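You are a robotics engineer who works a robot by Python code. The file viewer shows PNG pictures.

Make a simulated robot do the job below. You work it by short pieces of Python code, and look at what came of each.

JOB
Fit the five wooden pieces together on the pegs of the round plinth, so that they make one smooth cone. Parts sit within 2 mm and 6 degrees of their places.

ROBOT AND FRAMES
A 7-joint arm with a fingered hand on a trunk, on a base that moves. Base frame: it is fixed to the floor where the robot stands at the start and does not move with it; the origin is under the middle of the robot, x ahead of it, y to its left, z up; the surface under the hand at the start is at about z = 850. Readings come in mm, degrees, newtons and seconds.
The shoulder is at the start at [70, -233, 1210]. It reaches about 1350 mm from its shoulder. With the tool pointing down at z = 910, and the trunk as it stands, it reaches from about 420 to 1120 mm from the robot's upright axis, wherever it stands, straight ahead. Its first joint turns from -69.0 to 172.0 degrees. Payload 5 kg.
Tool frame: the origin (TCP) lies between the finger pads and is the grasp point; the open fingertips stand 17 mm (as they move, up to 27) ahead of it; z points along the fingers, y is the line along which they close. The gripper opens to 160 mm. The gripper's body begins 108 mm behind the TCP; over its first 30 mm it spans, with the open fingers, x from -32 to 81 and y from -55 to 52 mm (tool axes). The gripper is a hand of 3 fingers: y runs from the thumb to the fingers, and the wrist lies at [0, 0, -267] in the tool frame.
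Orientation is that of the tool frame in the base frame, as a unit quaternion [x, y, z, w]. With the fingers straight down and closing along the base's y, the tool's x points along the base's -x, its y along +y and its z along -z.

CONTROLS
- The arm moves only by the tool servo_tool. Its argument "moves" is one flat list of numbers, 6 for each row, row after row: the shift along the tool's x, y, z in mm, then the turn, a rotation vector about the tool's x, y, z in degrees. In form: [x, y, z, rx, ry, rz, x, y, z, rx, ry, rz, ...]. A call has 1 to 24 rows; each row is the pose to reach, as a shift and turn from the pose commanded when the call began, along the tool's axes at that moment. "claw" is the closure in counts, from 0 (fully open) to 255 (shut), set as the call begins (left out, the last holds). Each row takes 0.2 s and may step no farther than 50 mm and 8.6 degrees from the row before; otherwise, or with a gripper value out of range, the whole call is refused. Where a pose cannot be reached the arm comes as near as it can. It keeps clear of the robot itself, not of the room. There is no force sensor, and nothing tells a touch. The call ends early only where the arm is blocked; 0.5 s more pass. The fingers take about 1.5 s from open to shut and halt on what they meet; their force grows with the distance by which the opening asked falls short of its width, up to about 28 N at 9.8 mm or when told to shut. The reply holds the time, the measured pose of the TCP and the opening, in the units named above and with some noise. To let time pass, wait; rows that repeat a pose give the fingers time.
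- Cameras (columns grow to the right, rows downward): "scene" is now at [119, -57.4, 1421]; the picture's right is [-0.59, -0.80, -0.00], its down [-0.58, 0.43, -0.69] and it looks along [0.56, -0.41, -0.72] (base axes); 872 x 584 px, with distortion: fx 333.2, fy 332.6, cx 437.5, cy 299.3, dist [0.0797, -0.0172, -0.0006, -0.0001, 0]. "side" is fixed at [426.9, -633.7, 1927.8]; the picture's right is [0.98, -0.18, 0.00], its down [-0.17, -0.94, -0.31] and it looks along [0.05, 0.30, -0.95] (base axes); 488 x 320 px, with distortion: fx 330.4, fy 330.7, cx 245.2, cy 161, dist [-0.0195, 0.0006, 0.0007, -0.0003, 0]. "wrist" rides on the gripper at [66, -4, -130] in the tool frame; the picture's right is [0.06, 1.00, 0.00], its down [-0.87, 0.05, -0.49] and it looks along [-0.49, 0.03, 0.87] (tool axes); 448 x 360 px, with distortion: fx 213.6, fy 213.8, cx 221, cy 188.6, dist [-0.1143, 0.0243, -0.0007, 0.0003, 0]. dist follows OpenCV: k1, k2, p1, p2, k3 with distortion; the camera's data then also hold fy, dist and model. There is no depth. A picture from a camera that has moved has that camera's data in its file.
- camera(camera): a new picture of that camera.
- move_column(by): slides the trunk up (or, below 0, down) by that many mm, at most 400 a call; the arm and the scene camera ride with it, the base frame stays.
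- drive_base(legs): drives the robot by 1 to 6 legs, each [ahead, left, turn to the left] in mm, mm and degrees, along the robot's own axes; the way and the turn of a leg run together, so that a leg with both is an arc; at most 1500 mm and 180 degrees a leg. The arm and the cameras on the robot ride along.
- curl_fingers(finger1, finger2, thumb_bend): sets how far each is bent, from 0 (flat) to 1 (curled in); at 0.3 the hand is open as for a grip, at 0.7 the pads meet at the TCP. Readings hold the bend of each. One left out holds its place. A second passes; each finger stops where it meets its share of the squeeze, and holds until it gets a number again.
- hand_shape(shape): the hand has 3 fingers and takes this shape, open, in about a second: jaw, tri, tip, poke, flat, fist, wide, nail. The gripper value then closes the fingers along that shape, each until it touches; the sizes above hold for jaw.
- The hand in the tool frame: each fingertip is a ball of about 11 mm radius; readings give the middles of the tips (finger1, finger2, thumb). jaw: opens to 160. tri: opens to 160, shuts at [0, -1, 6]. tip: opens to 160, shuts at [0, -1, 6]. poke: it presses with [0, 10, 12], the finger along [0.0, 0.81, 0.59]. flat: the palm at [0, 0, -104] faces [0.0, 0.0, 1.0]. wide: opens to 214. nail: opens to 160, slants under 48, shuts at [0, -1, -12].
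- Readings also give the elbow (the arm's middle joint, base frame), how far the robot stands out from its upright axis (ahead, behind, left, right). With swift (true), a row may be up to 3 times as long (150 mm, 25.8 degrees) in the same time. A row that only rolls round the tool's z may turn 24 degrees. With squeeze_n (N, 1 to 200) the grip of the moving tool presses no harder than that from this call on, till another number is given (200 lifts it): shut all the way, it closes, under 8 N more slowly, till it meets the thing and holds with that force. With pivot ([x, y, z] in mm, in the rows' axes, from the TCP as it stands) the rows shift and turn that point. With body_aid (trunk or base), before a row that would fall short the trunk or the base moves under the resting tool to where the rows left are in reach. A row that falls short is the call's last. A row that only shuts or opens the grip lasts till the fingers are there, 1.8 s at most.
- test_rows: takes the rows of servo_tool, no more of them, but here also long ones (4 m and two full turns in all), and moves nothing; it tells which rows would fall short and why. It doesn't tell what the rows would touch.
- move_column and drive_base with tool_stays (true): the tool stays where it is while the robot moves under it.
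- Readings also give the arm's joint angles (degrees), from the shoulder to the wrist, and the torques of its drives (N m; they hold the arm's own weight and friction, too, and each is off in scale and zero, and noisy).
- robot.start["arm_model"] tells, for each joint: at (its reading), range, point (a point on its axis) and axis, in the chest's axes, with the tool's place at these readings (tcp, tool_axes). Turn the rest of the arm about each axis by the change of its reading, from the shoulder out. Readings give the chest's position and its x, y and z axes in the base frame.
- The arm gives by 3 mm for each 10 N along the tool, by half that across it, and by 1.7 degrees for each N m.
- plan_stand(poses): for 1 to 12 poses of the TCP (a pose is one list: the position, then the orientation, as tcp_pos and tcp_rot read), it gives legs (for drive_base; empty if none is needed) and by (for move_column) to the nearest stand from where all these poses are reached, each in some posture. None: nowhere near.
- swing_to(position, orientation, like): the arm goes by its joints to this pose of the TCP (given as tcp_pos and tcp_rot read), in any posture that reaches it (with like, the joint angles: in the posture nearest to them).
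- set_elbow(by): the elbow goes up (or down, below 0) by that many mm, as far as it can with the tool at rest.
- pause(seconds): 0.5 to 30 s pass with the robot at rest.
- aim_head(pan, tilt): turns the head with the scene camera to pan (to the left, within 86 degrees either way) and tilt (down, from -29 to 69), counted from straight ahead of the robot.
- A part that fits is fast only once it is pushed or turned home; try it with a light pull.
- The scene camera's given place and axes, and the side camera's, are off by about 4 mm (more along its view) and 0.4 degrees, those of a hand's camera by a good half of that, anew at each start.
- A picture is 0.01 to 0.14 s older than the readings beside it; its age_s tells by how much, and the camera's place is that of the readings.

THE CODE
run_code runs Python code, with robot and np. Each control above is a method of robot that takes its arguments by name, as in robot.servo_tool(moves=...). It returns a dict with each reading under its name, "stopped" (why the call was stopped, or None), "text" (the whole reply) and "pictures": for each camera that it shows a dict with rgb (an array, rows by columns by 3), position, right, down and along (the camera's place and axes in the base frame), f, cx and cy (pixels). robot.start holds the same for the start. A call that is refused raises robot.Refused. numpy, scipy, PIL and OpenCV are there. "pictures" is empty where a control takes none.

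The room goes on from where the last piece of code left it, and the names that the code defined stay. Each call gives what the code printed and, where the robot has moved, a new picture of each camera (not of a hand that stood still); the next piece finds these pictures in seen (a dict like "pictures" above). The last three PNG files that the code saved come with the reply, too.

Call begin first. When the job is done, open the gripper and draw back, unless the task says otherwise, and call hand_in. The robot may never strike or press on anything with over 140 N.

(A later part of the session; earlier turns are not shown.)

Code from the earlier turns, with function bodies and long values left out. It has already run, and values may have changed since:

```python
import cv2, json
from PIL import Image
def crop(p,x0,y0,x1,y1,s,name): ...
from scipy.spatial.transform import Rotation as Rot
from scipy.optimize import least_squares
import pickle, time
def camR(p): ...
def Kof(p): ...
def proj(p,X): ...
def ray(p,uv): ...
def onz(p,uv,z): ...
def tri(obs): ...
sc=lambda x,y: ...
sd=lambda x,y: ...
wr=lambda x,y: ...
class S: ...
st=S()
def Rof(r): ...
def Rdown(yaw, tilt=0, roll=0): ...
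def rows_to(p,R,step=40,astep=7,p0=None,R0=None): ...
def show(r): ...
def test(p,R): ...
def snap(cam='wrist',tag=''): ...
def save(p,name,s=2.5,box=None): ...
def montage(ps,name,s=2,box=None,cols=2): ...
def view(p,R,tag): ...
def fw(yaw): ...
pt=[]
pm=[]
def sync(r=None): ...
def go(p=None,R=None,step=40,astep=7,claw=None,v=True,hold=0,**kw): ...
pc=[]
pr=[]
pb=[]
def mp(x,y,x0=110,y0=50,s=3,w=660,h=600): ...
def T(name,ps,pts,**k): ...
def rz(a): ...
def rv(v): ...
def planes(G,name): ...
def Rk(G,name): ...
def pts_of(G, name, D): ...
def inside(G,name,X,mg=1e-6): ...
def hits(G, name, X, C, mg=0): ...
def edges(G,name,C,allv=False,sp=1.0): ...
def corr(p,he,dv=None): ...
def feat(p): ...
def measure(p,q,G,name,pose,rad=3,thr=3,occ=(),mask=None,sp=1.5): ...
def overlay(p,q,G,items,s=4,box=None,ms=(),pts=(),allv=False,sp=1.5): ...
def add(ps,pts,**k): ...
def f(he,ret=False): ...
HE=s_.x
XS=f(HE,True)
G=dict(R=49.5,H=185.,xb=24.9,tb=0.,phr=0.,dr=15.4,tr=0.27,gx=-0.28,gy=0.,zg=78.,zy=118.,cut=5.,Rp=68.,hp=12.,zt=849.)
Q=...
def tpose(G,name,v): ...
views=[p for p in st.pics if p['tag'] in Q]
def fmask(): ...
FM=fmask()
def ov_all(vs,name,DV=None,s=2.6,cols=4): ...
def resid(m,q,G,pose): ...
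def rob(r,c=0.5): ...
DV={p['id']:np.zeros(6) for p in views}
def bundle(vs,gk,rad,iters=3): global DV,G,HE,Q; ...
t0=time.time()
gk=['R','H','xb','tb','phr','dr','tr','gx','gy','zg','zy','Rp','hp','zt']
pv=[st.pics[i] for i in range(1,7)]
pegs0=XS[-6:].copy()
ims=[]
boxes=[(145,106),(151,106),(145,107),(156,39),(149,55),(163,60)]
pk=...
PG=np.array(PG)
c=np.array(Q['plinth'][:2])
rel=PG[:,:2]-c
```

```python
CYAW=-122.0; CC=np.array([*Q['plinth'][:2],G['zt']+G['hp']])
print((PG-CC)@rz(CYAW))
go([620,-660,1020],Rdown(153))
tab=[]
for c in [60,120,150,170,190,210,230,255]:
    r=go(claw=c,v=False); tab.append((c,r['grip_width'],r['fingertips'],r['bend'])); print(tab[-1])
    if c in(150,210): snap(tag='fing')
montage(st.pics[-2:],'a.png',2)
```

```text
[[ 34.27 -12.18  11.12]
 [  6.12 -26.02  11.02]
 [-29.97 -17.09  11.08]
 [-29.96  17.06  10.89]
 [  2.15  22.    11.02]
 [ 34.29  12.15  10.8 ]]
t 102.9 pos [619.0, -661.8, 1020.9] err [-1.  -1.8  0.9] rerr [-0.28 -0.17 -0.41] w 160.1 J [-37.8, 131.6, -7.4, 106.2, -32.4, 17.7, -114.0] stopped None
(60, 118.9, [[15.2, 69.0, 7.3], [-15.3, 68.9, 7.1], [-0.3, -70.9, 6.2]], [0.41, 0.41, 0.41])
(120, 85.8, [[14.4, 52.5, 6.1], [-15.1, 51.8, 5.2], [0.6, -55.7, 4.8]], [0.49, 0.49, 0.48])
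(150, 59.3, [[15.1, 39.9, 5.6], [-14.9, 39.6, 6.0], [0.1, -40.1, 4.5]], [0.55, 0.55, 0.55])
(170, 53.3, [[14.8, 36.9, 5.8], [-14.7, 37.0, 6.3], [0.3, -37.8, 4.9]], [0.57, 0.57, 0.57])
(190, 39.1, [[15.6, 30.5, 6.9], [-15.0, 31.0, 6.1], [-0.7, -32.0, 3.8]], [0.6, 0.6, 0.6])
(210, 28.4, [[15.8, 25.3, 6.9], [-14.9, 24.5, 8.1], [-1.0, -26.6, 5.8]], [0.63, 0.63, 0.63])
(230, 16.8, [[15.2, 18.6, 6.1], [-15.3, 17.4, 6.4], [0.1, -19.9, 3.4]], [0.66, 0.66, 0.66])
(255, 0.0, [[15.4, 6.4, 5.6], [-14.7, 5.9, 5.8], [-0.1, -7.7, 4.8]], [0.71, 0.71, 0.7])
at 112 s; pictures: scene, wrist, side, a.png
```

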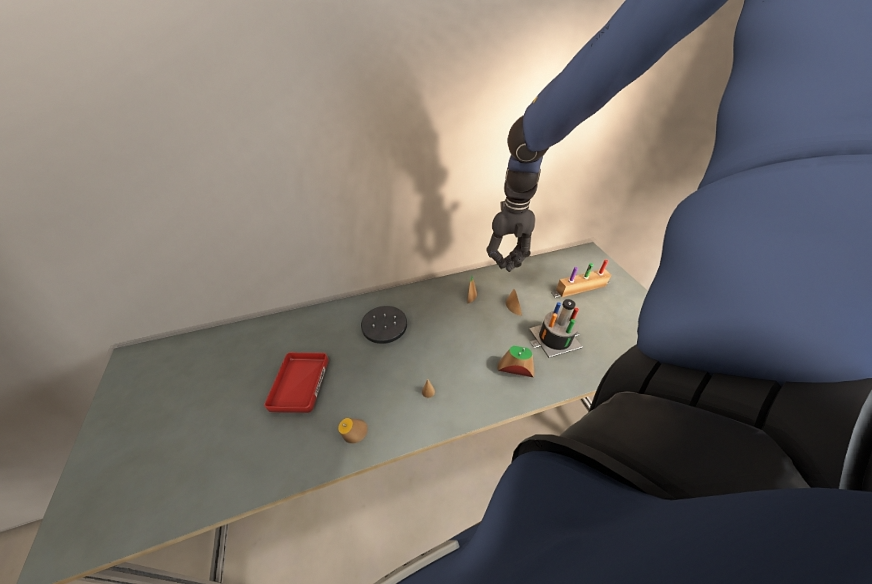

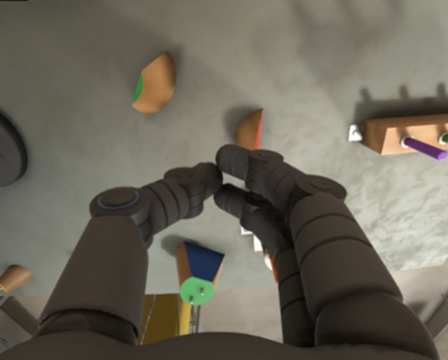

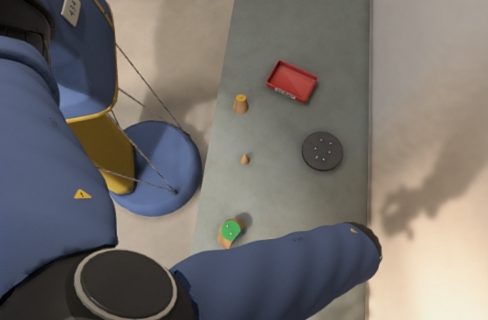

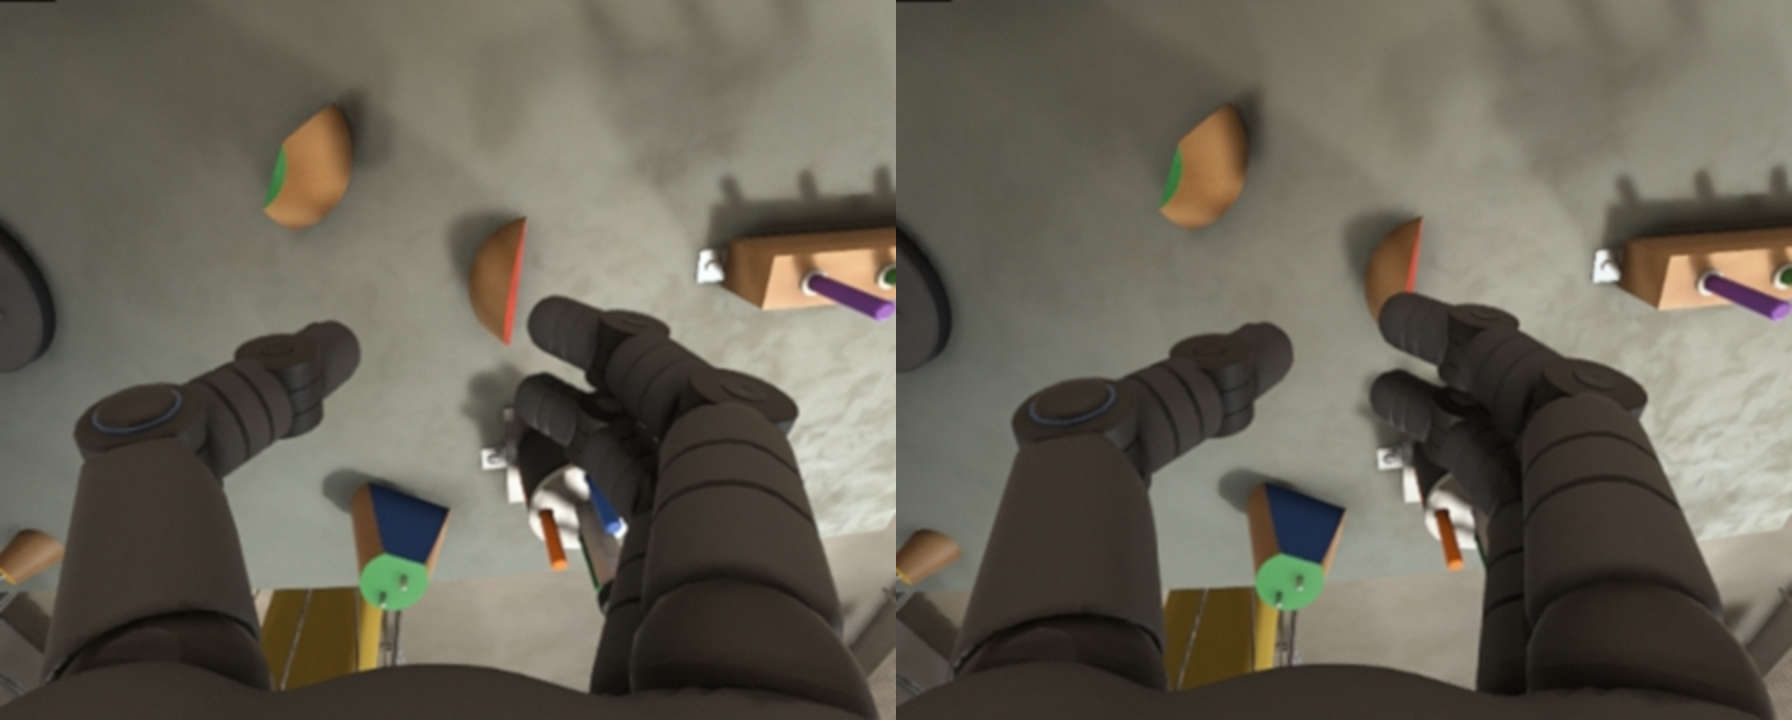

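```python
# nominal camera-in-tool from the start picture
def cam_in_tool(p,r):
    R=Rof(r); return R.T@(p['position']-r['tcp_pos']),R.T@camR(p)
r=robot.pause(seconds=0.5); p=snap(); CT,CRm=cam_in_tool(p,r); print(CT,CRm,cam_in_tool(robot.start['pictures']['wrist'],robot.start))
CT,CRm=cam_in_tool(robot.start['pictures']['wrist'],robot.start)
def toolcam(p):
    q=dict(p); q['position']=CT.copy(); q['right'],q['down'],q['along']=CRm.T; return corr(q,HE)
def tool_of(p):
    R=camR(p)@CRm.T; return R,p['position']-R@CT
def onx(q,uv,x):
    d=ray(q,uv); return q['position']+d*((x-q['position'][0])/d[:,0])[:,None]
q=toolcam(p)
h=lambda x,y:((x%896)/2,y/2)
print('thumb150',onx(q,[h(134,405),h(283,348)],14),'tip',onx(q,[h(325,355)],0))
print('thumb210',onx(q,[h(1072,400),h(1210,348)],14),'tip',onx(q,[h(1260,355)],0))
print('f150',onx(q,[h(745,390),h(630,323)],28),'tip',onx(q,[h(560,328)],15))
print('f210',onx(q,[h(1597,380),h(1480,316)],28),'tip',onx(q,[h(1412,324)],15))
ims=[]
for pp_,tb in zip(st.pics[-3:-1],[tab[2],tab[5]]): ims.append(overlay(pp_,q,G,[],s=2,pts=[np.array(tb[2])]))
montage(ims,'a.png',1)
s_=snap('scene'); save(s_,'b.png',6,(450,170,580,330))
```

```text
[  64.87   -3.68 -129.7 ] [[ 0.06 -0.87 -0.49]
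 [ 1.    0.05  0.03]
 [-0.   -0.49  0.87]] (array([  66.81,   -3.37, -129.3 ]), array([[ 0.06, -0.87, -0.49],
       [ 1.  ,  0.05,  0.03],
       [-0.  , -0.49,  0.87]]))
thumb150 [[ 14.   -69.83 -52.27]
 [ 14.   -44.89 -19.18]] tip [[  0.   -39.27   5.03]]
thumb210 [[ 14.   -61.1  -49.16]
 [ 14.   -35.97 -18.18]] tip [[  0.   -25.56   6.57]]
f150 [[ 28.    66.35 -55.53]
 [ 28.    53.96 -19.86]] tip [[15.   42.33  5.41]]
f210 [[ 28.    57.71 -52.01]
 [ 28.    41.35 -16.75]] tip [[15.   27.08  6.61]]
at 115 s; pictures: scene, wrist, side, a.png, b.png
```

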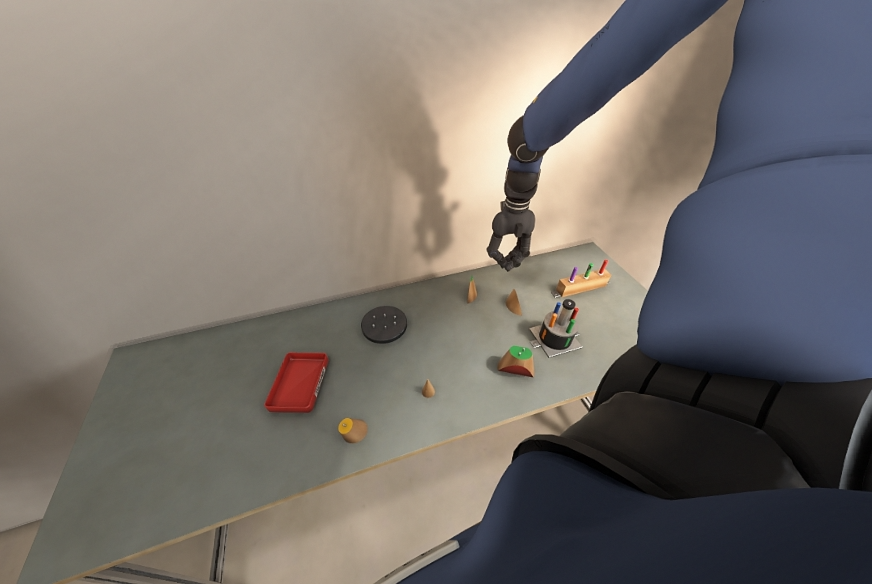

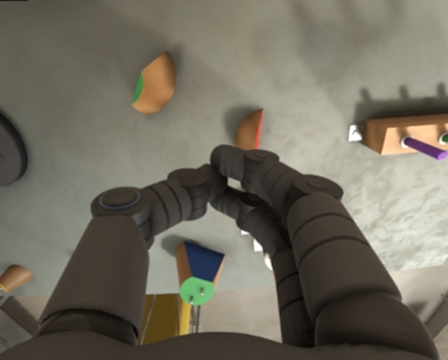

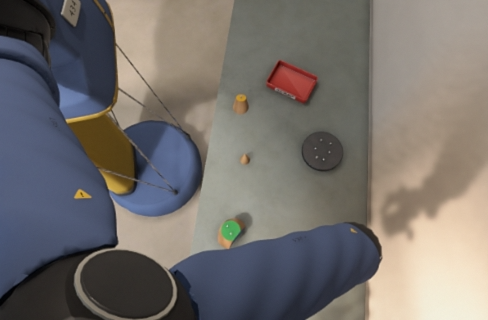

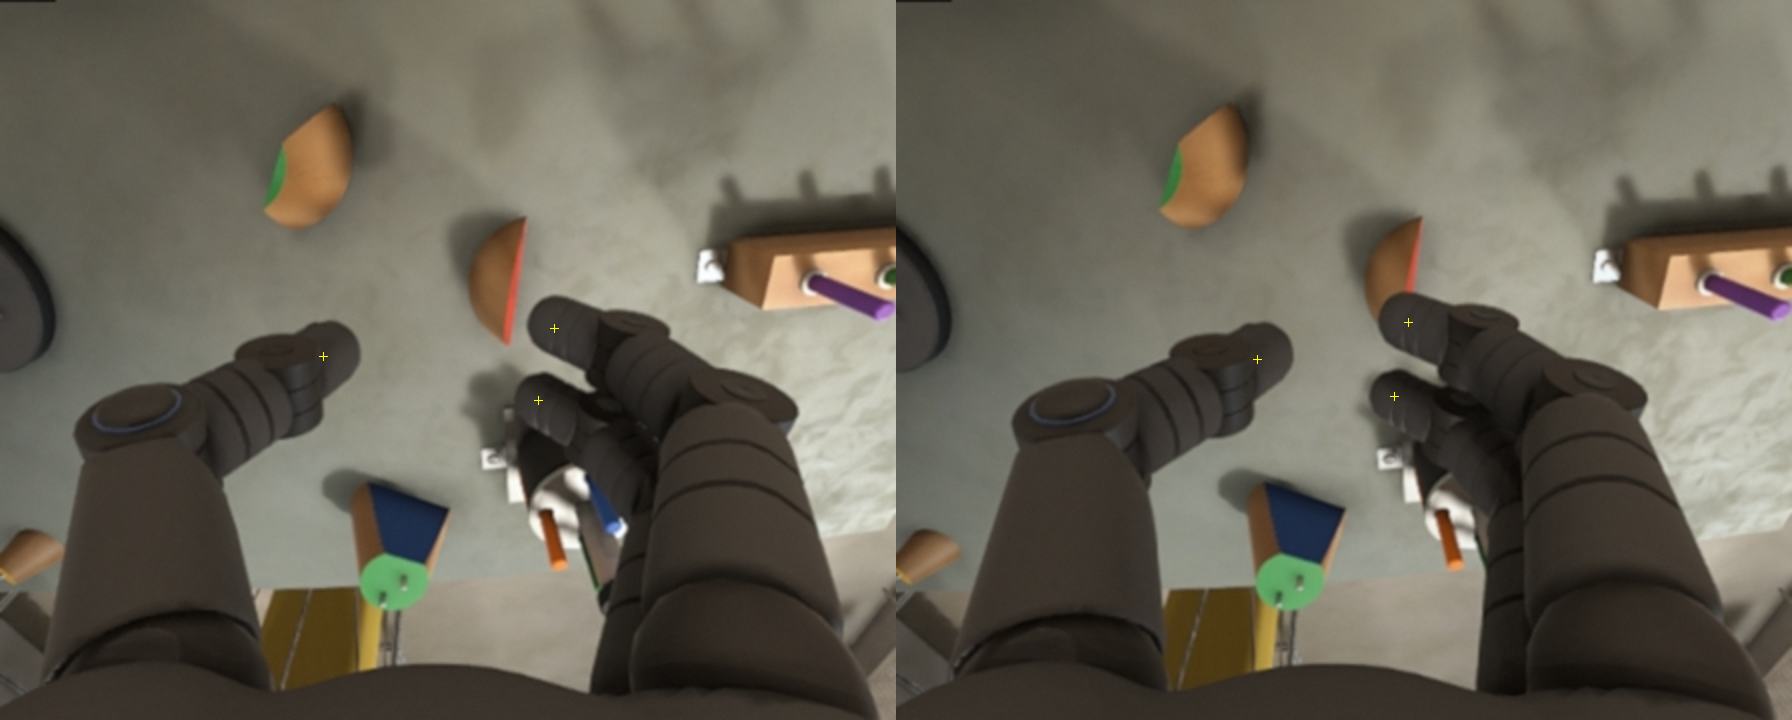

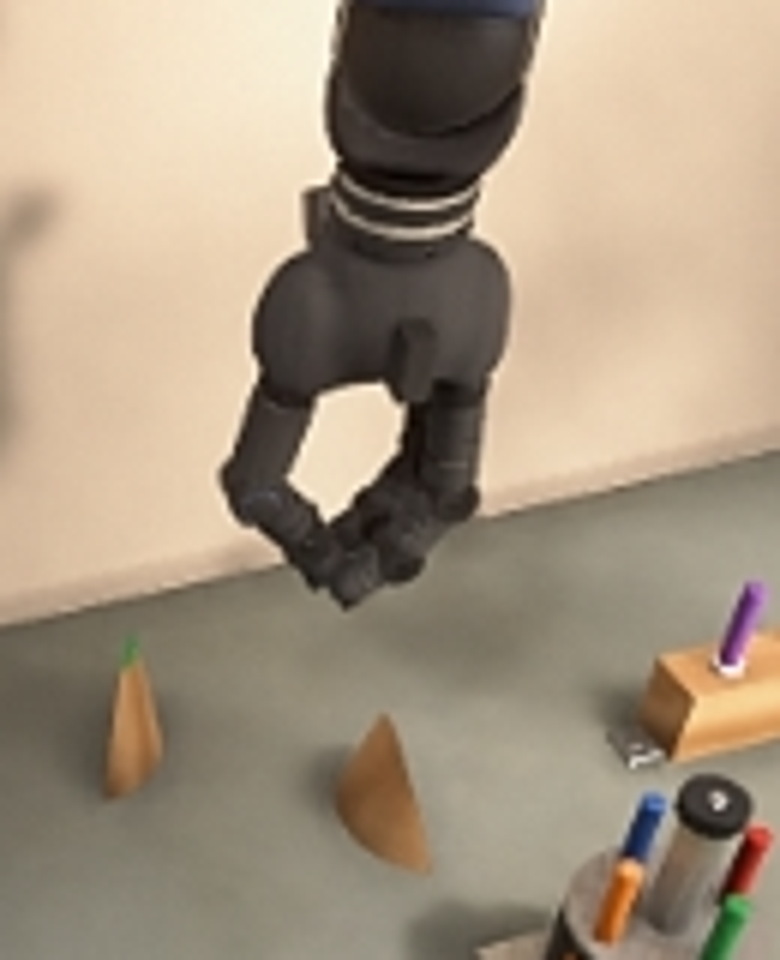

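```python
go(claw=150,v=False)
A=[];B=[];Cc=[]
for i in range(10):
    r=robot.pause(seconds=0.5); p=snap(); st.pics.pop()
    A.append(np.r_[r['tcp_pos'],Rot.from_matrix(Rof(r)@st.cR.T).as_rotvec(degrees=True)]); B.append(p['position']); a,b=cam_in_tool(p,r); Cc.append(np.r_[a,Rot.from_matrix(b@CRm.T).as_rotvec(degrees=True)])
    print(r['t'],A[-1],B[-1],Cc[-1])
print(np.std(A,0),np.std(B,0),np.mean(Cc,0),np.std(Cc,0))
```

```text
119.0 [ 619.2  -662.3  1019.5    -0.08    0.14   -0.41] [ 678.8 -688.6 1149.1] [  64.83   -3.77 -129.7    -0.02    0.06    0.07]
119.5 [ 619.2  -662.3  1019.5    -0.08    0.14   -0.41] [ 678.8 -688.6 1149. ] [  64.83   -3.77 -129.6    -0.02    0.06    0.07]
120.0 [ 619.2  -662.2  1019.5    -0.08    0.14   -0.41] [ 678.8 -688.6 1149. ] [  64.87   -3.68 -129.6    -0.02    0.06    0.07]
120.5 [ 619.2  -662.3  1019.5    -0.08    0.14   -0.41] [ 678.8 -688.6 1149. ] [  64.83   -3.77 -129.6    -0.02    0.06    0.07]
121.0 [ 619.2  -662.3  1019.5    -0.08    0.14   -0.41] [ 678.8 -688.6 1149. ] [  64.83   -3.77 -129.6    -0.02    0.06    0.07]
121.5 [ 619.2  -662.3  1019.5    -0.08    0.14   -0.41] [ 678.8 -688.6 1149. ] [  64.83   -3.77 -129.6    -0.02    0.06    0.07]
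122.0 [ 619.2  -662.3  1019.5    -0.08    0.14   -0.41] [ 678.8 -688.6 1149.1] [  64.83   -3.77 -129.7    -0.02    0.06    0.07]
122.5 [ 619.2  -662.3  1019.5    -0.08    0.14   -0.41] [ 678.8 -688.6 1149.1] [  64.83   -3.77 -129.7    -0.02    0.06    0.07]
123.0 [ 619.2  -662.3  1019.5    -0.08    0.14   -0.41] [ 678.8 -688.6 1149. ] [  64.83   -3.77 -129.6    -0.02    0.06    0.07]
123.5 [ 619.2  -662.3  1019.5    -0.08    0.14   -0.41] [ 678.8 -688.6 1149. ] [  64.83   -3.77 -129.6    -0.02    0.06    0.07]
[0.   0.03 0.   0.   0.   0.  ] [0.   0.   0.05] [  64.83   -3.76 -129.63   -0.02    0.06    0.07] [0.01 0.03 0.05 0.   0.   0.  ]
at 124 s; pictures: scene, wrist, side
```

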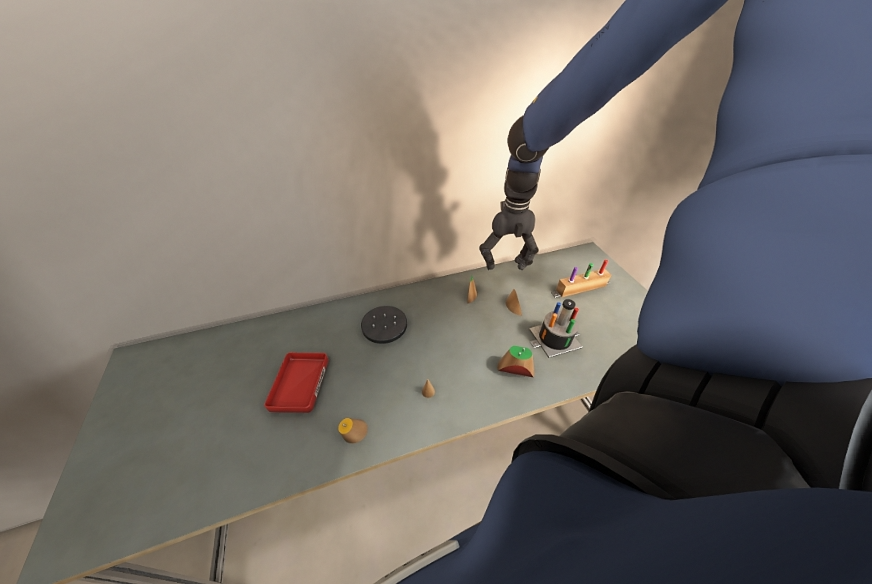

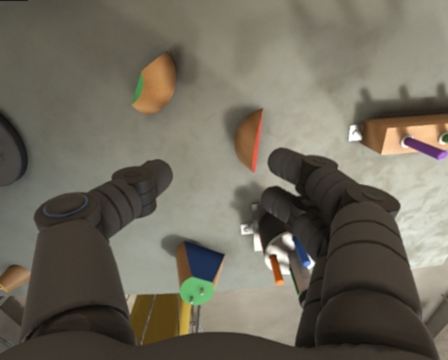

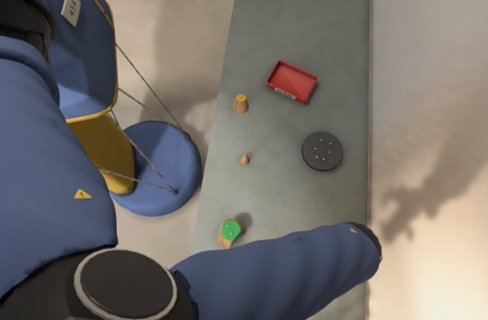

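```python
CT=np.array([65.9,-3.8,-129.6])
def cur(keep=False,tag=''):
    p=snap(tag=tag)
    if not keep: st.pics.pop()
    R,t=tool_of(p); return R,t,p
def rel(dp=(0,0,0),dR=None,**k):
    return go(st.cp+np.array(dp,float),st.cR if dR is None else dR@st.cR,**k)
def fine(pos,R,tol=0.3,atol=0.2,n=5,step=20,v=True,gain=1.0):
    for i in range(n+1):
        Rc,t,p=cur(); e=np.array(pos)-t; dR=R@Rc.T; a=Rot.from_matrix(dR).as_rotvec(degrees=True)
        if v: print('  fine',i,e,a)
        if (np.linalg.norm(e)<tol and np.linalg.norm(a)<atol) or i==n: break
        g=1.0 if i==0 else gain
        rel(e*g,rv(a*g),step=step,v=False); st.last=robot.pause(seconds=0.5)
    return Rc,t,p
Rr,tr_=tpose(G,'red',Q['red']); gpos=tr_+Rr@[-31.3,0,38.5]; gR=Rdown(Q['red'][2]-90); print(gpos)
go(gpos+[0,0,70],gR,claw=150)
Rc,t,p=fine(gpos+[0,0,60],gR)
montage([overlay(p,corr(p,HE),G,[('red',(Rr,tr_))],s=4,box=(110,60,330,260))],'a.png',1,cols=1)
```

```text
[ 582.63 -689.1   886.85]
t 125.0 pos [578.5, -692.3, 956.6] err [-4.1 -3.2 -0.3] rerr [-0.08  0.14 -0.48] w 65.2 J [-41.5, 127.6, -9.7, 105.2, -29.5, 13.6, -117.3] stopped None
  fine 0 [ 1.87  3.06 -8.89] [ 0.17 -0.12  0.45]
  fine 1 [ 0.22 -2.23 -1.13] [-0.3   0.15 -0.09]
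  fine 2 [-0.17 -0.17 -0.02] [ 0.03 -0.27 -0.01]
  fine 3 [-0.19 -0.24  0.88] [ 0.24  0.01 -0.06]
  fine 4 [-0.71  0.61 -0.05] [-0.22  0.29 -0.05]
  fine 5 [ 0.72 -0.97 -0.67] [ 0.14  0.01 -0.05]
at 131 s; pictures: scene, wrist, side, a.png
```

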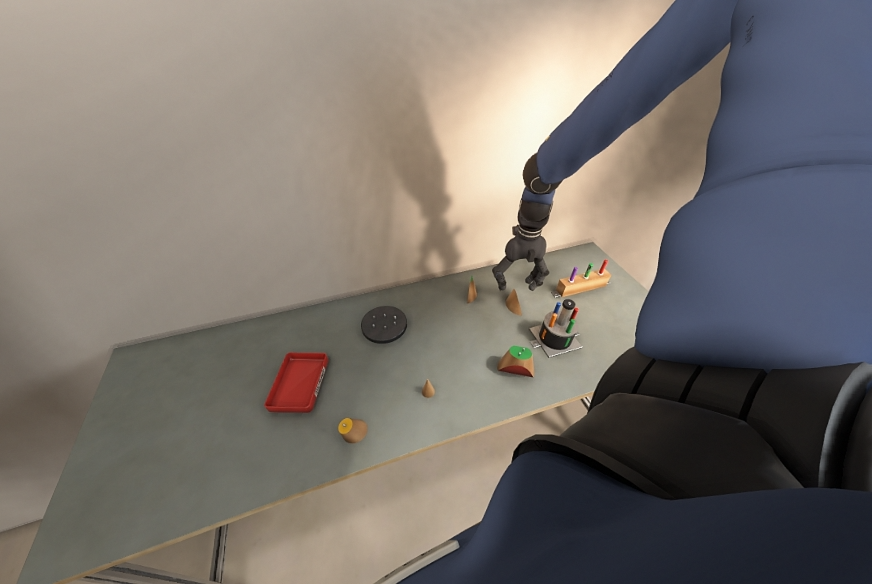

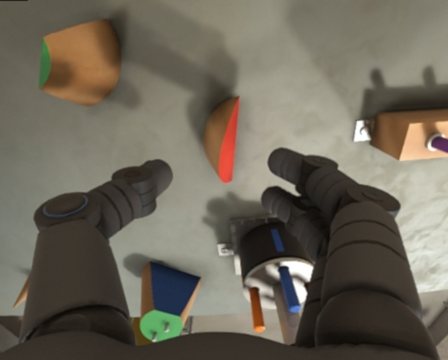

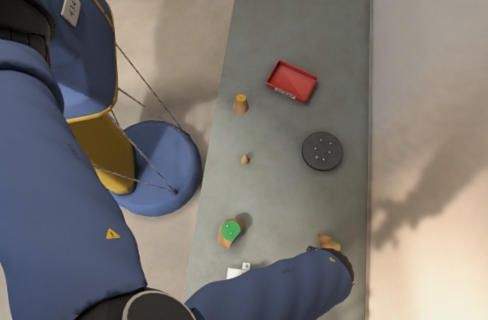

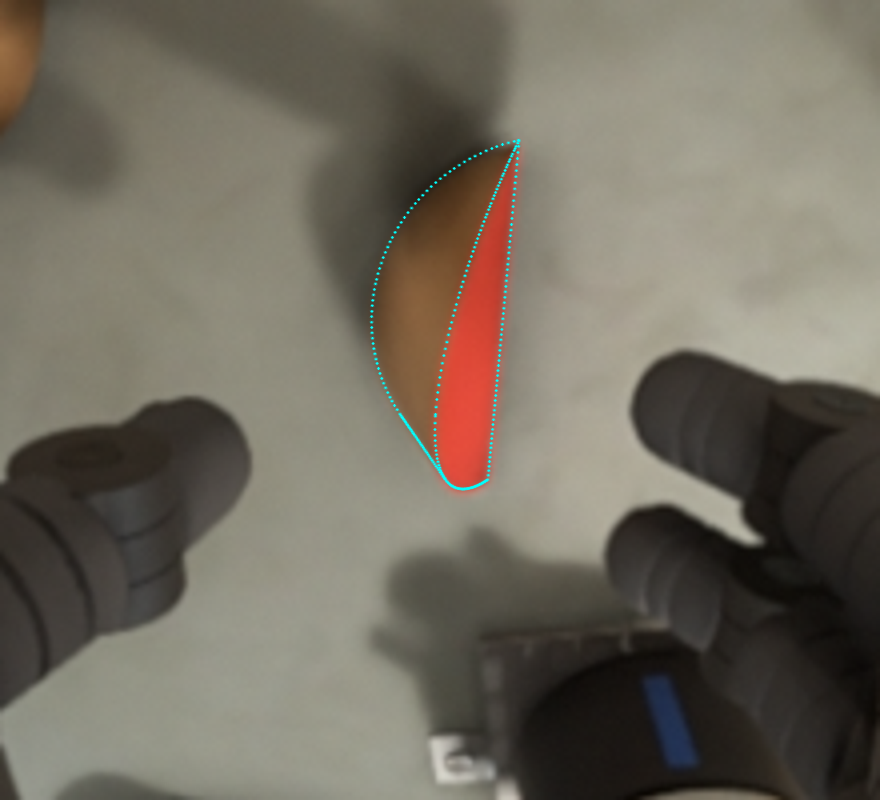

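```python
def logp(ref,R,lab=''):
    Rc,t,p=cur(); print(lab,t-ref,Rot.from_matrix(Rc@R.T).as_rotvec(degrees=True)); return Rc,t,p
for i in range(3): rel(v=False); logp(gpos,gR,'zero')
for i in range(4): rel([0,0,-10],v=False); logp(gpos,gR,'10')
for i in range(6): rel([0,0,-2],v=False); logp(gpos,gR,'2')
Rc,t,p=fine(gpos,gR,tol=0.6,atol=0.35,gain=0.6)
p=snap(tag='red_pre')
montage([overlay(p,corr(p,HE),G,[('red',(Rr,tr_))],s=4,box=(110,60,330,260))],'a.png',1,cols=1)
```

```text
zero [-0.72  0.96 60.67] [-0.15 -0.01  0.05]
zero [-0.72  0.96 60.67] [-0.15 -0.01  0.05]
zero [-0.72  0.96 60.67] [-0.15 -0.01  0.05]
10 [ 0.05  1.05 51.08] [-0.19  0.11 -0.03]
10 [ 1.38 -0.38 41.31] [-0.08  0.29  0.14]
10 [ 0.15  0.77 30.56] [-0.09  0.25 -0.02]
10 [-0.16 -0.02 20.17] [-0.07  0.24  0.01]
2 [ 0.26  1.   19.39] [-0.1   0.27  0.01]
2 [ 0.33  0.61 15.04] [-0.1   0.23  0.1 ]
2 [ 0.54  0.61 14.64] [-0.14  0.24  0.01]
2 [-0.39  2.13 12.54] [-0.06  0.21 -0.02]
2 [-0.35  1.06 11.06] [-0.07  0.23  0.04]
2 [-0.56  0.94  9.66] [-0.09  0.24  0.01]
  fine 0 [ 0.56 -0.94 -9.66] [ 0.09 -0.24 -0.01]
  fine 1 [-1.07  0.23 -0.1 ] [-0.03 -0.13 -0.05]
  fine 2 [ 0.73 -0.01  1.11] [ 0.08 -0.26 -0.06]
  fine 3 [-0.8   0.22 -0.62] [-0.02  0.31 -0.01]
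  fine 4 [-0.63 -1.11  1.02] [-0.03  0.46 -0.  ]
  fine 5 [0.48 1.7  0.28] [-0.01 -0.26  0.03]
at 143 s; pictures: scene, wrist, side, a.png
```

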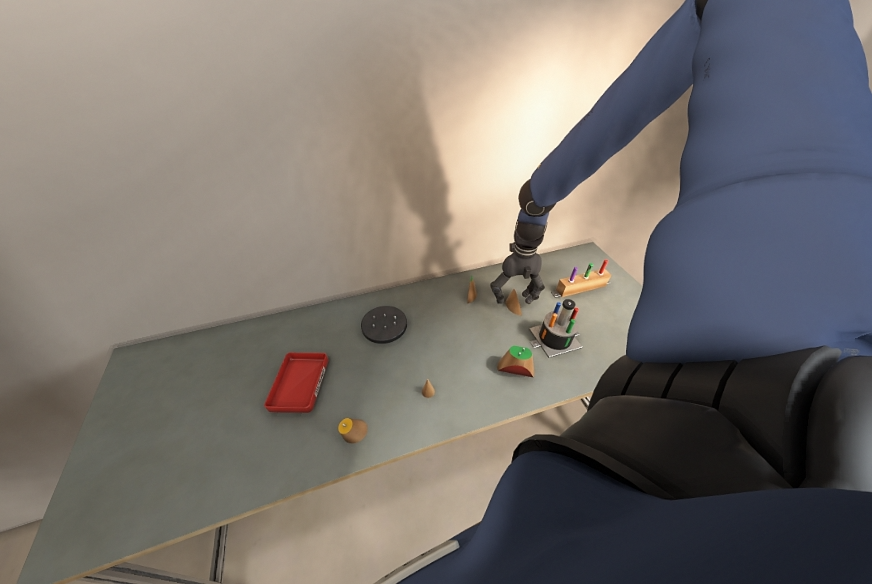

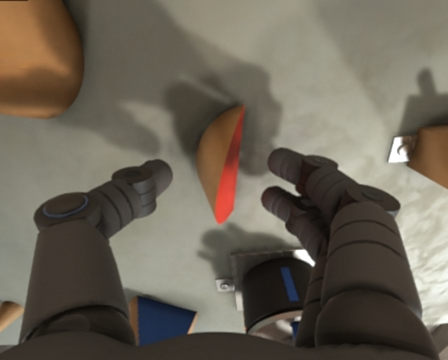

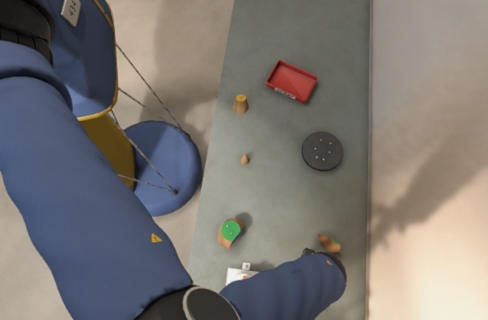

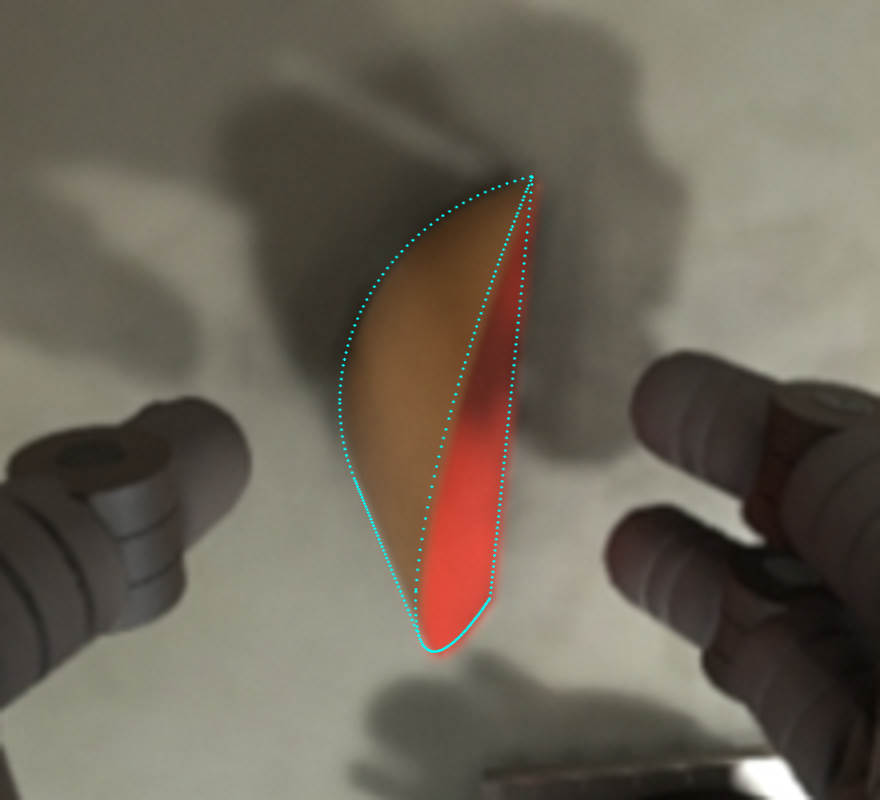

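```python
CEN={'red':[-30,0,0],'blue':[34,0,0],'core':[4,0,0],'mid':[0,0,82.5],'tip':[0,0,124.4],'plinth':[0,0,0],'whole':[0,0,0]}
def perturb(pose,x,c):
    R,t=pose; cw=R@np.array(c,float)+t; dR=rv(x[3:]); return dR@R,dR@(t-cw)+cw+x[:3]
def fitpose(p,q,name,pose,sig=(3,3,3,3,3,3),rads=(4,2.5,2),mask=None,occ=(),thr=3,info=False):
    x=np.zeros(6); sig=np.array(sig,float); c=CEN[name]
    for rad in rads:
        m=measure(p,q,G,name,perturb(pose,x,c),rad=rad,mask=mask,occ=occ,thr=thr,sp=1.0)
        X=pts_of(G,name,m['D'])
        def f(x):
            R,t=perturb(pose,x,c); r=((proj(q,X@R.T+t)-m['m'])*m['n']).sum(1)*m['w']
            return np.r_[rob(r)/0.8,x/sig]
        s=least_squares(f,x,max_nfev=20); x=s.x
    sdv=np.sqrt(np.diag(np.linalg.inv(s.jac.T@s.jac)))
    if info: print('  fit',name,x,'sd',sdv,'n',len(X),'rms %.2f'%(np.std(s.fun)*.8))
    return perturb(pose,x,c),x,m
def probe(lab):
    Rc,t,p=cur(); po,x,m=fitpose(p,corr(p,HE),'red',(Rr,tr_),sig=(2,2,2,.15,.15,.15),rads=(3,2))
    print(lab,'cmd',st.cp-c0,'read',t-gpos,'true',t-gpos-x[:3],'tcp',np.array(st.last['tcp_pos'])-gpos)
c0=st.cp.copy(); probe('0')
for d in [[0,0,2]]*4+[[0,0,-2]]*4+[[.5,0,0]]*3+[[-.5,0,0]]*3+[[0,.5,0]]*3+[[0,-.5,0]]*3:
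    rel(d,v=False); probe('')
```

```text
0 cmd [0. 0. 0.] read [-0.48 -1.7  -0.28] true [ 0.13 -0.96 -0.85] tcp [-0.23 -1.8   0.85]
 cmd [0. 0. 2.] read [0.6  0.14 1.59] true [-0.11 -0.38  1.3 ] tcp [-0.13 -2.    1.75]
 cmd [0. 0. 4.] read [-0.02 -1.59  4.07] true [-0.09 -0.32  2.92] tcp [-1.33 -0.3   3.75]
 cmd [0. 0. 6.] read [-0.47 -0.38  5.03] true [0.21 0.4  4.44] tcp [-1.83 -0.5   6.25]
 cmd [0. 0. 8.] read [-1.22 -1.18  8.58] true [ 0.83 -0.44  6.99] tcp [-1.53 -1.6   9.05]
 cmd [0. 0. 6.] read [-1.41 -0.28  5.91] true [-0.29 -0.13  5.88] tcp [-0.03 -1.7   5.75]
 cmd [0. 0. 4.] read [-1.05 -1.08  3.28] true [-0.24 -0.62  3.7 ] tcp [-1.13 -2.5   3.75]
 cmd [0. 0. 2.] read [ 0.04 -0.83  2.63] true [ 0.68 -0.3   1.66] tcp [ 0.27 -2.3   2.65]
 cmd [0. 0. 0.] read [ 0.53 -0.23 -0.63] true [ 0.41 -0.23 -0.03] tcp [ 0.67 -2.2   0.25]
 cmd [0.5 0.  0. ] read [ 0.54 -0.21 -0.63] true [ 0.63 -0.32 -0.82] tcp [ 0.67 -2.2   0.35]
 cmd [1. 0. 0.] read [ 0.44 -0.11 -0.53] true [ 0.48 -0.24 -0.7 ] tcp [ 0.67 -2.2   0.35]
 cmd [1.5 0.  0. ] read [ 0.73 -0.6  -0.52] true [ 0.48 -0.27 -0.79] tcp [ 0.87 -2.6   0.45]
 cmd [1. 0. 0.] read [ 0.63 -0.6  -0.52] true [ 0.63 -0.68 -0.74] tcp [ 0.87 -2.6   0.45]
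 cmd [0.5 0.  0. ] read [ 0.63 -0.6  -0.52] true [ 0.65 -0.66 -0.7 ] tcp [ 0.87 -2.6   0.45]
 cmd [0. 0. 0.] read [ 0.03 -0.42 -0.42] true [ 0.56 -0.62 -0.59] tcp [ 0.27 -2.4   0.45]
 cmd [0.  0.5 0. ] read [-0.9  -0.83  0.6 ] true [-0.72 -0.27 -0.47] tcp [-1.73  0.1   0.35]
 cmd [0. 1. 0.] read [-0.93 -0.75  0.6 ] true [-0.69  0.75 -0.45] tcp [-1.73  0.2   0.35]
 cmd [0.  1.5 0. ] read [-1.43  1.6   1.22] true [-0.73  1.05 -0.6 ] tcp [-1.53  0.9   0.85]
 cmd [0. 1. 0.] read [ 0.2  -0.04  0.17] true [ 0.34  0.62 -1.38] tcp [ 0.97 -0.6   0.95]
 cmd [0.  0.5 0. ] read [ 0.02 -0.26  0.25] true [-0.04  0.55 -1.23] tcp [ 0.77 -0.8   1.15]
 cmd [0. 0. 0.] read [-0.23 -1.58  0.96] true [ 0.13 -0.26 -0.67] tcp [-0.93 -1.7   1.55]
at 153 s; pictures: scene, wrist, side
```

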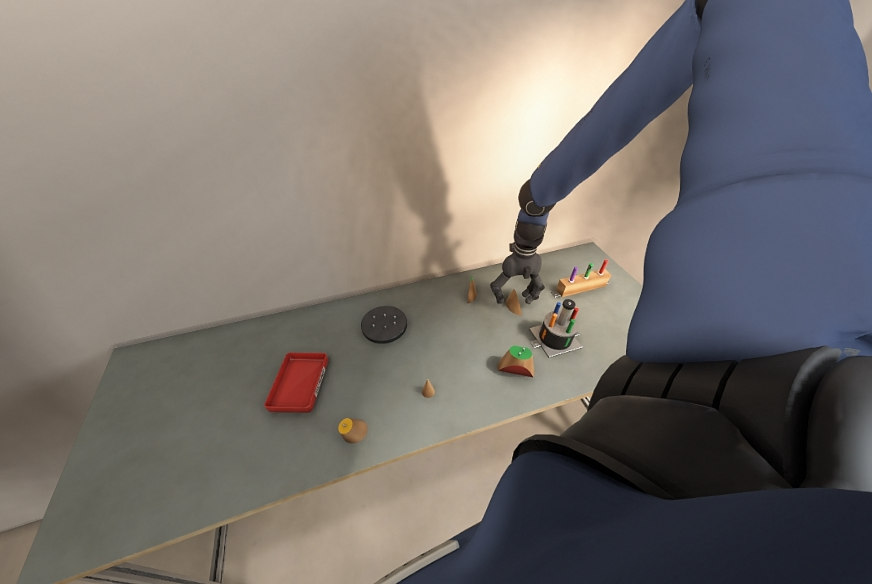

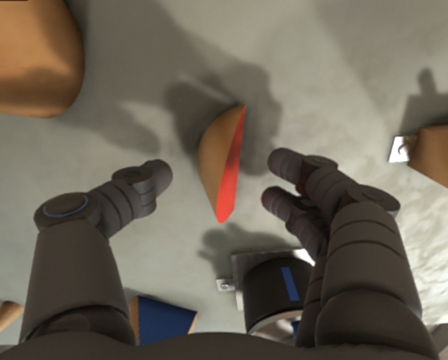

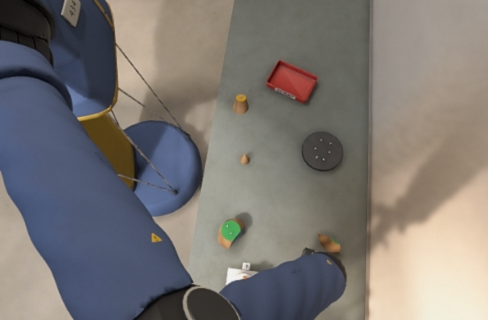

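```python
Rc,t,p=cur(); po,x,m=fitpose(p,corr(p,HE),'red',(Rr,tr_),sig=(2,2,2,.15,.15,.15),rads=(3,2))
def to_tool(p,pose):
    R,t=tool_of(p); return R.T@pose[0],R.T@(pose[1]-t)
def to_world(p,pose):
    R,t=tool_of(p); return R@pose[0],R@pose[1]+t
inh0=to_tool(p,po); print(inh0)
r=go(claw=205,v=False); print(r['grip_width'],r['fingertips'])
r=go(claw=255,squeeze_n=7,v=False); print(r['grip_width'],r['fingertips'])
r=robot.pause(seconds=1); print(r['grip_width'],r['fingertips'])
p=snap(tag='red_grip')
montage([overlay(p,toolcam(p),G,[('red',inh0)],s=4,box=(110,60,330,260))],'a.png',1,cols=1)
```

```text
(array([[-0.  ,  1.  , -0.01],
       [ 1.  ,  0.  ,  0.  ],
       [ 0.  , -0.01, -1.  ]]), array([-0.02, 31.02, 37.77]))
31.0 [[16.0, 25.1, 5.1], [-15.0, 24.5, 5.3], [-1.0, -26.2, 4.0]]
17.9 [[15.4, 18.5, 5.8], [-15.4, 17.5, 6.3], [0.3, -20.4, 4.1]]
16.4 [[15.4, 18.5, 5.8], [-15.4, 17.5, 6.3], [-0.1, -20.0, 4.1]]
at 156 s; pictures: scene, wrist, side, a.png
```

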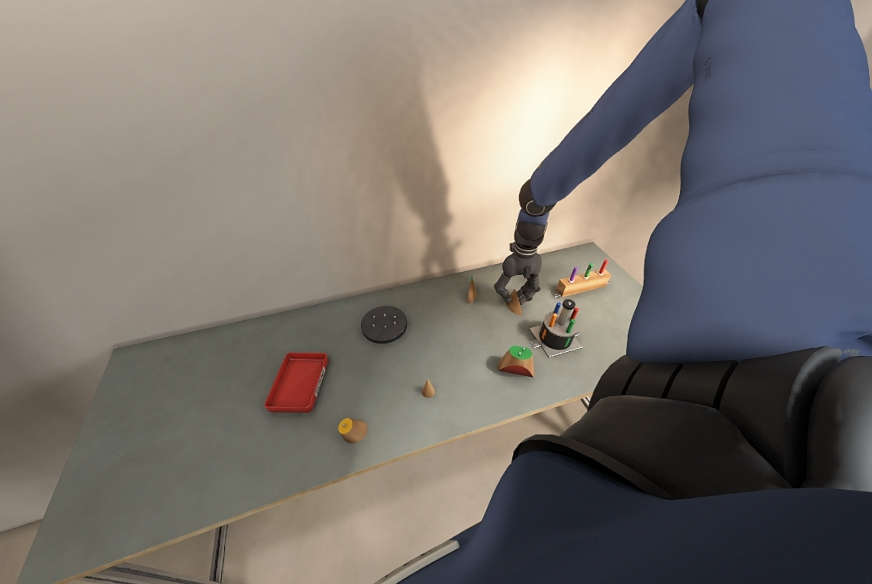

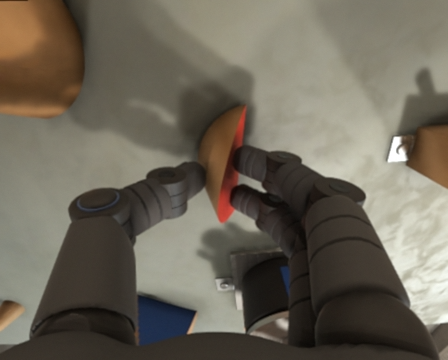

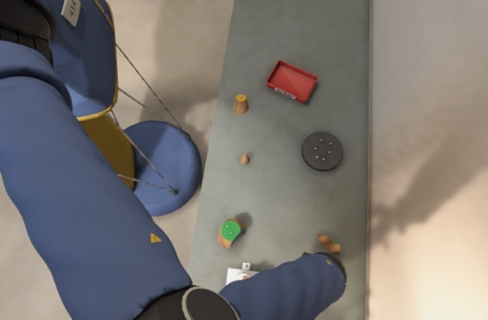

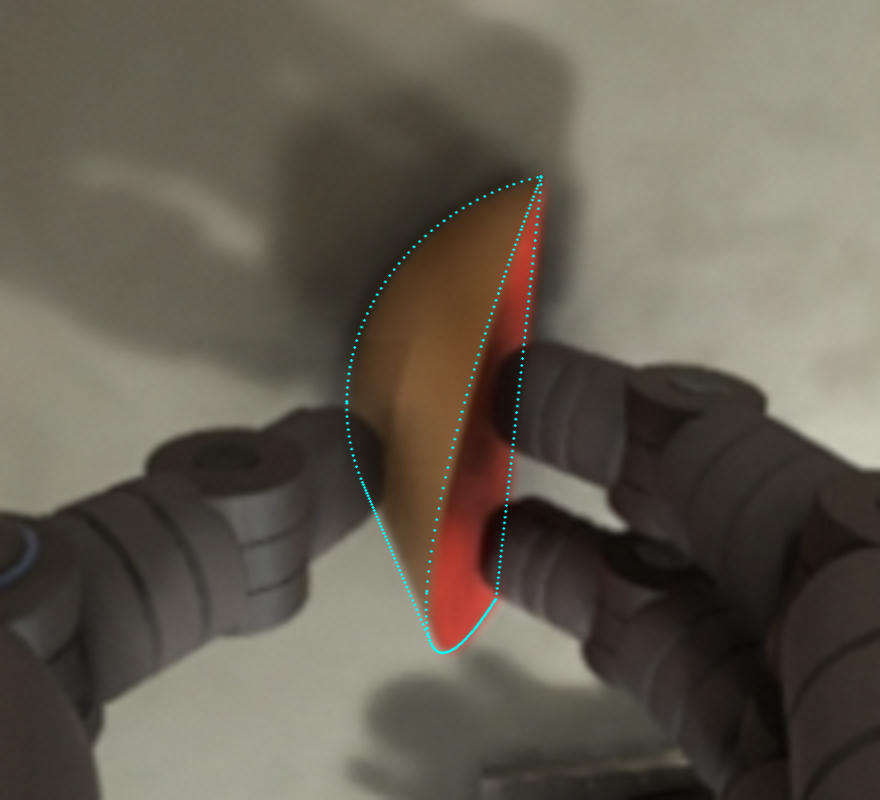

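```python
def handmask(tips,p,extra=2):
    q=toolcam(p); m=np.ones((360,448),np.uint8)
    for i,tp in enumerate(np.array(tips,float)):
        sg=1 if i<2 else -1; y=abs(tp[1])
        dj=np.array([tp[0],sg*((41+(y-25)*.85) if i<2 else (36+(y-26)*.68)),-18.]); mj=np.array([tp[0],sg*(59+(y-25)*.55),-52.]); bj=np.array([tp[0],sg*44,-105.])
        for a,b,ra,rb in[(tp,(tp+dj)/2,11,12),((tp+dj)/2,dj,12,17),(dj,mj,17,19),(mj,bj,19,17)]:
            for s in np.linspace(0,1,10):
                X=a+(b-a)*s; rr=ra+(rb-ra)*s; u=proj(q,X)[0]; z=((X-q['position'])@camR(q))[2]
                if z>25 and abs(u).max()<2000: cv2.circle(m,(int(round(u[0])),int(round(u[1]))),int(round(rr*q['f']/z+extra)),0,-1)
    m[325:]=0
    return m.astype(bool)
def inhand(name,pose,p=None,sig=(3,3,3,3,3,3),rads=(4,2.5,2),show_=None,box=(110,60,330,260),thr=3):
    p=p or snap(tag='inh'); M=handmask(st.last['fingertips'],p); q=toolcam(p)
    po,x,m=fitpose(p,q,name,pose,sig=sig,rads=rads,mask=M,info=True,thr=thr)
    print('  in hand: ref',po[0]@np.array(CEN[name])+po[1],'axes',po[0].T.round(3).tolist())
    if show_:
        pp_=dict(p); pp_['rgb']=p['rgb'].copy(); pp_['rgb'][~M]//=2
        Image.fromarray(overlay(pp_,q,G,[(name,po)],s=4,box=box,ms=[m],sp=2.5)).save(show_)
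    return po
r=go(claw=255,squeeze_n=12,v=False); print(r['grip_width'])
h1=inhand('red',inh0)
rel([0,0,16],step=8); h2=inhand('red',h1)
rel([0,0,100],step=25); print(st.last['grip_width'],st.last['fingertips']); hR=inhand('red',h2,show_='a.png')
```

```text
17.3
  fit red [-0.13  0.74  0.46  0.7   0.33 -0.33] sd [0.22 0.1  0.44 0.12 0.56 0.19] n 259 rms 0.16
  in hand: ref [-0.08  1.76 38.18] axes [[0.003, 1.0, 0.014], [1.0, -0.003, -0.011], [-0.011, 0.014, -1.0]]
t 157.8 pos [580.4, -691.2, 903.6] err [-2.7 -1.8  0.8] rerr [ 0.04  0.18 -0.19] w 17.0 J [-49.0, 126.7, -6.3, 102.7, -27.0, 11.5, -117.6] stopped None
  fit red [-0.07 -0.21  0.18  0.3   0.16 -0.28] sd [0.19 0.09 0.42 0.12 0.56 0.18] n 258 rms 0.15
  in hand: ref [-0.15  1.55 38.36] axes [[0.008, 1.0, 0.019], [1.0, -0.008, -0.014], [-0.014, 0.019, -1.0]]
t 159.2 pos [584.4, -690.8, 1003.9] err [ 1.3 -1.4  1.1] rerr [ 0.04  0.18 -0.19] w 16.8 J [-36.0, 129.2, -11.6, 106.6, -31.5, 16.6, -117.6] stopped None
16.8 [[15.4, 18.5, 5.8], [-15.4, 17.5, 6.3], [-0.4, -19.8, 3.7]]
  fit red [-0.35 -0.02  0.36  0.09 -0.63  0.08] sd [0.18 0.09 0.41 0.12 0.52 0.17] n 263 rms 0.16
  in hand: ref [-0.5   1.53 38.72] axes [[0.007, 1.0, 0.021], [1.0, -0.007, -0.003], [-0.003, 0.021, -1.0]]
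at 159 s; pictures: scene, wrist, side, a.png
```

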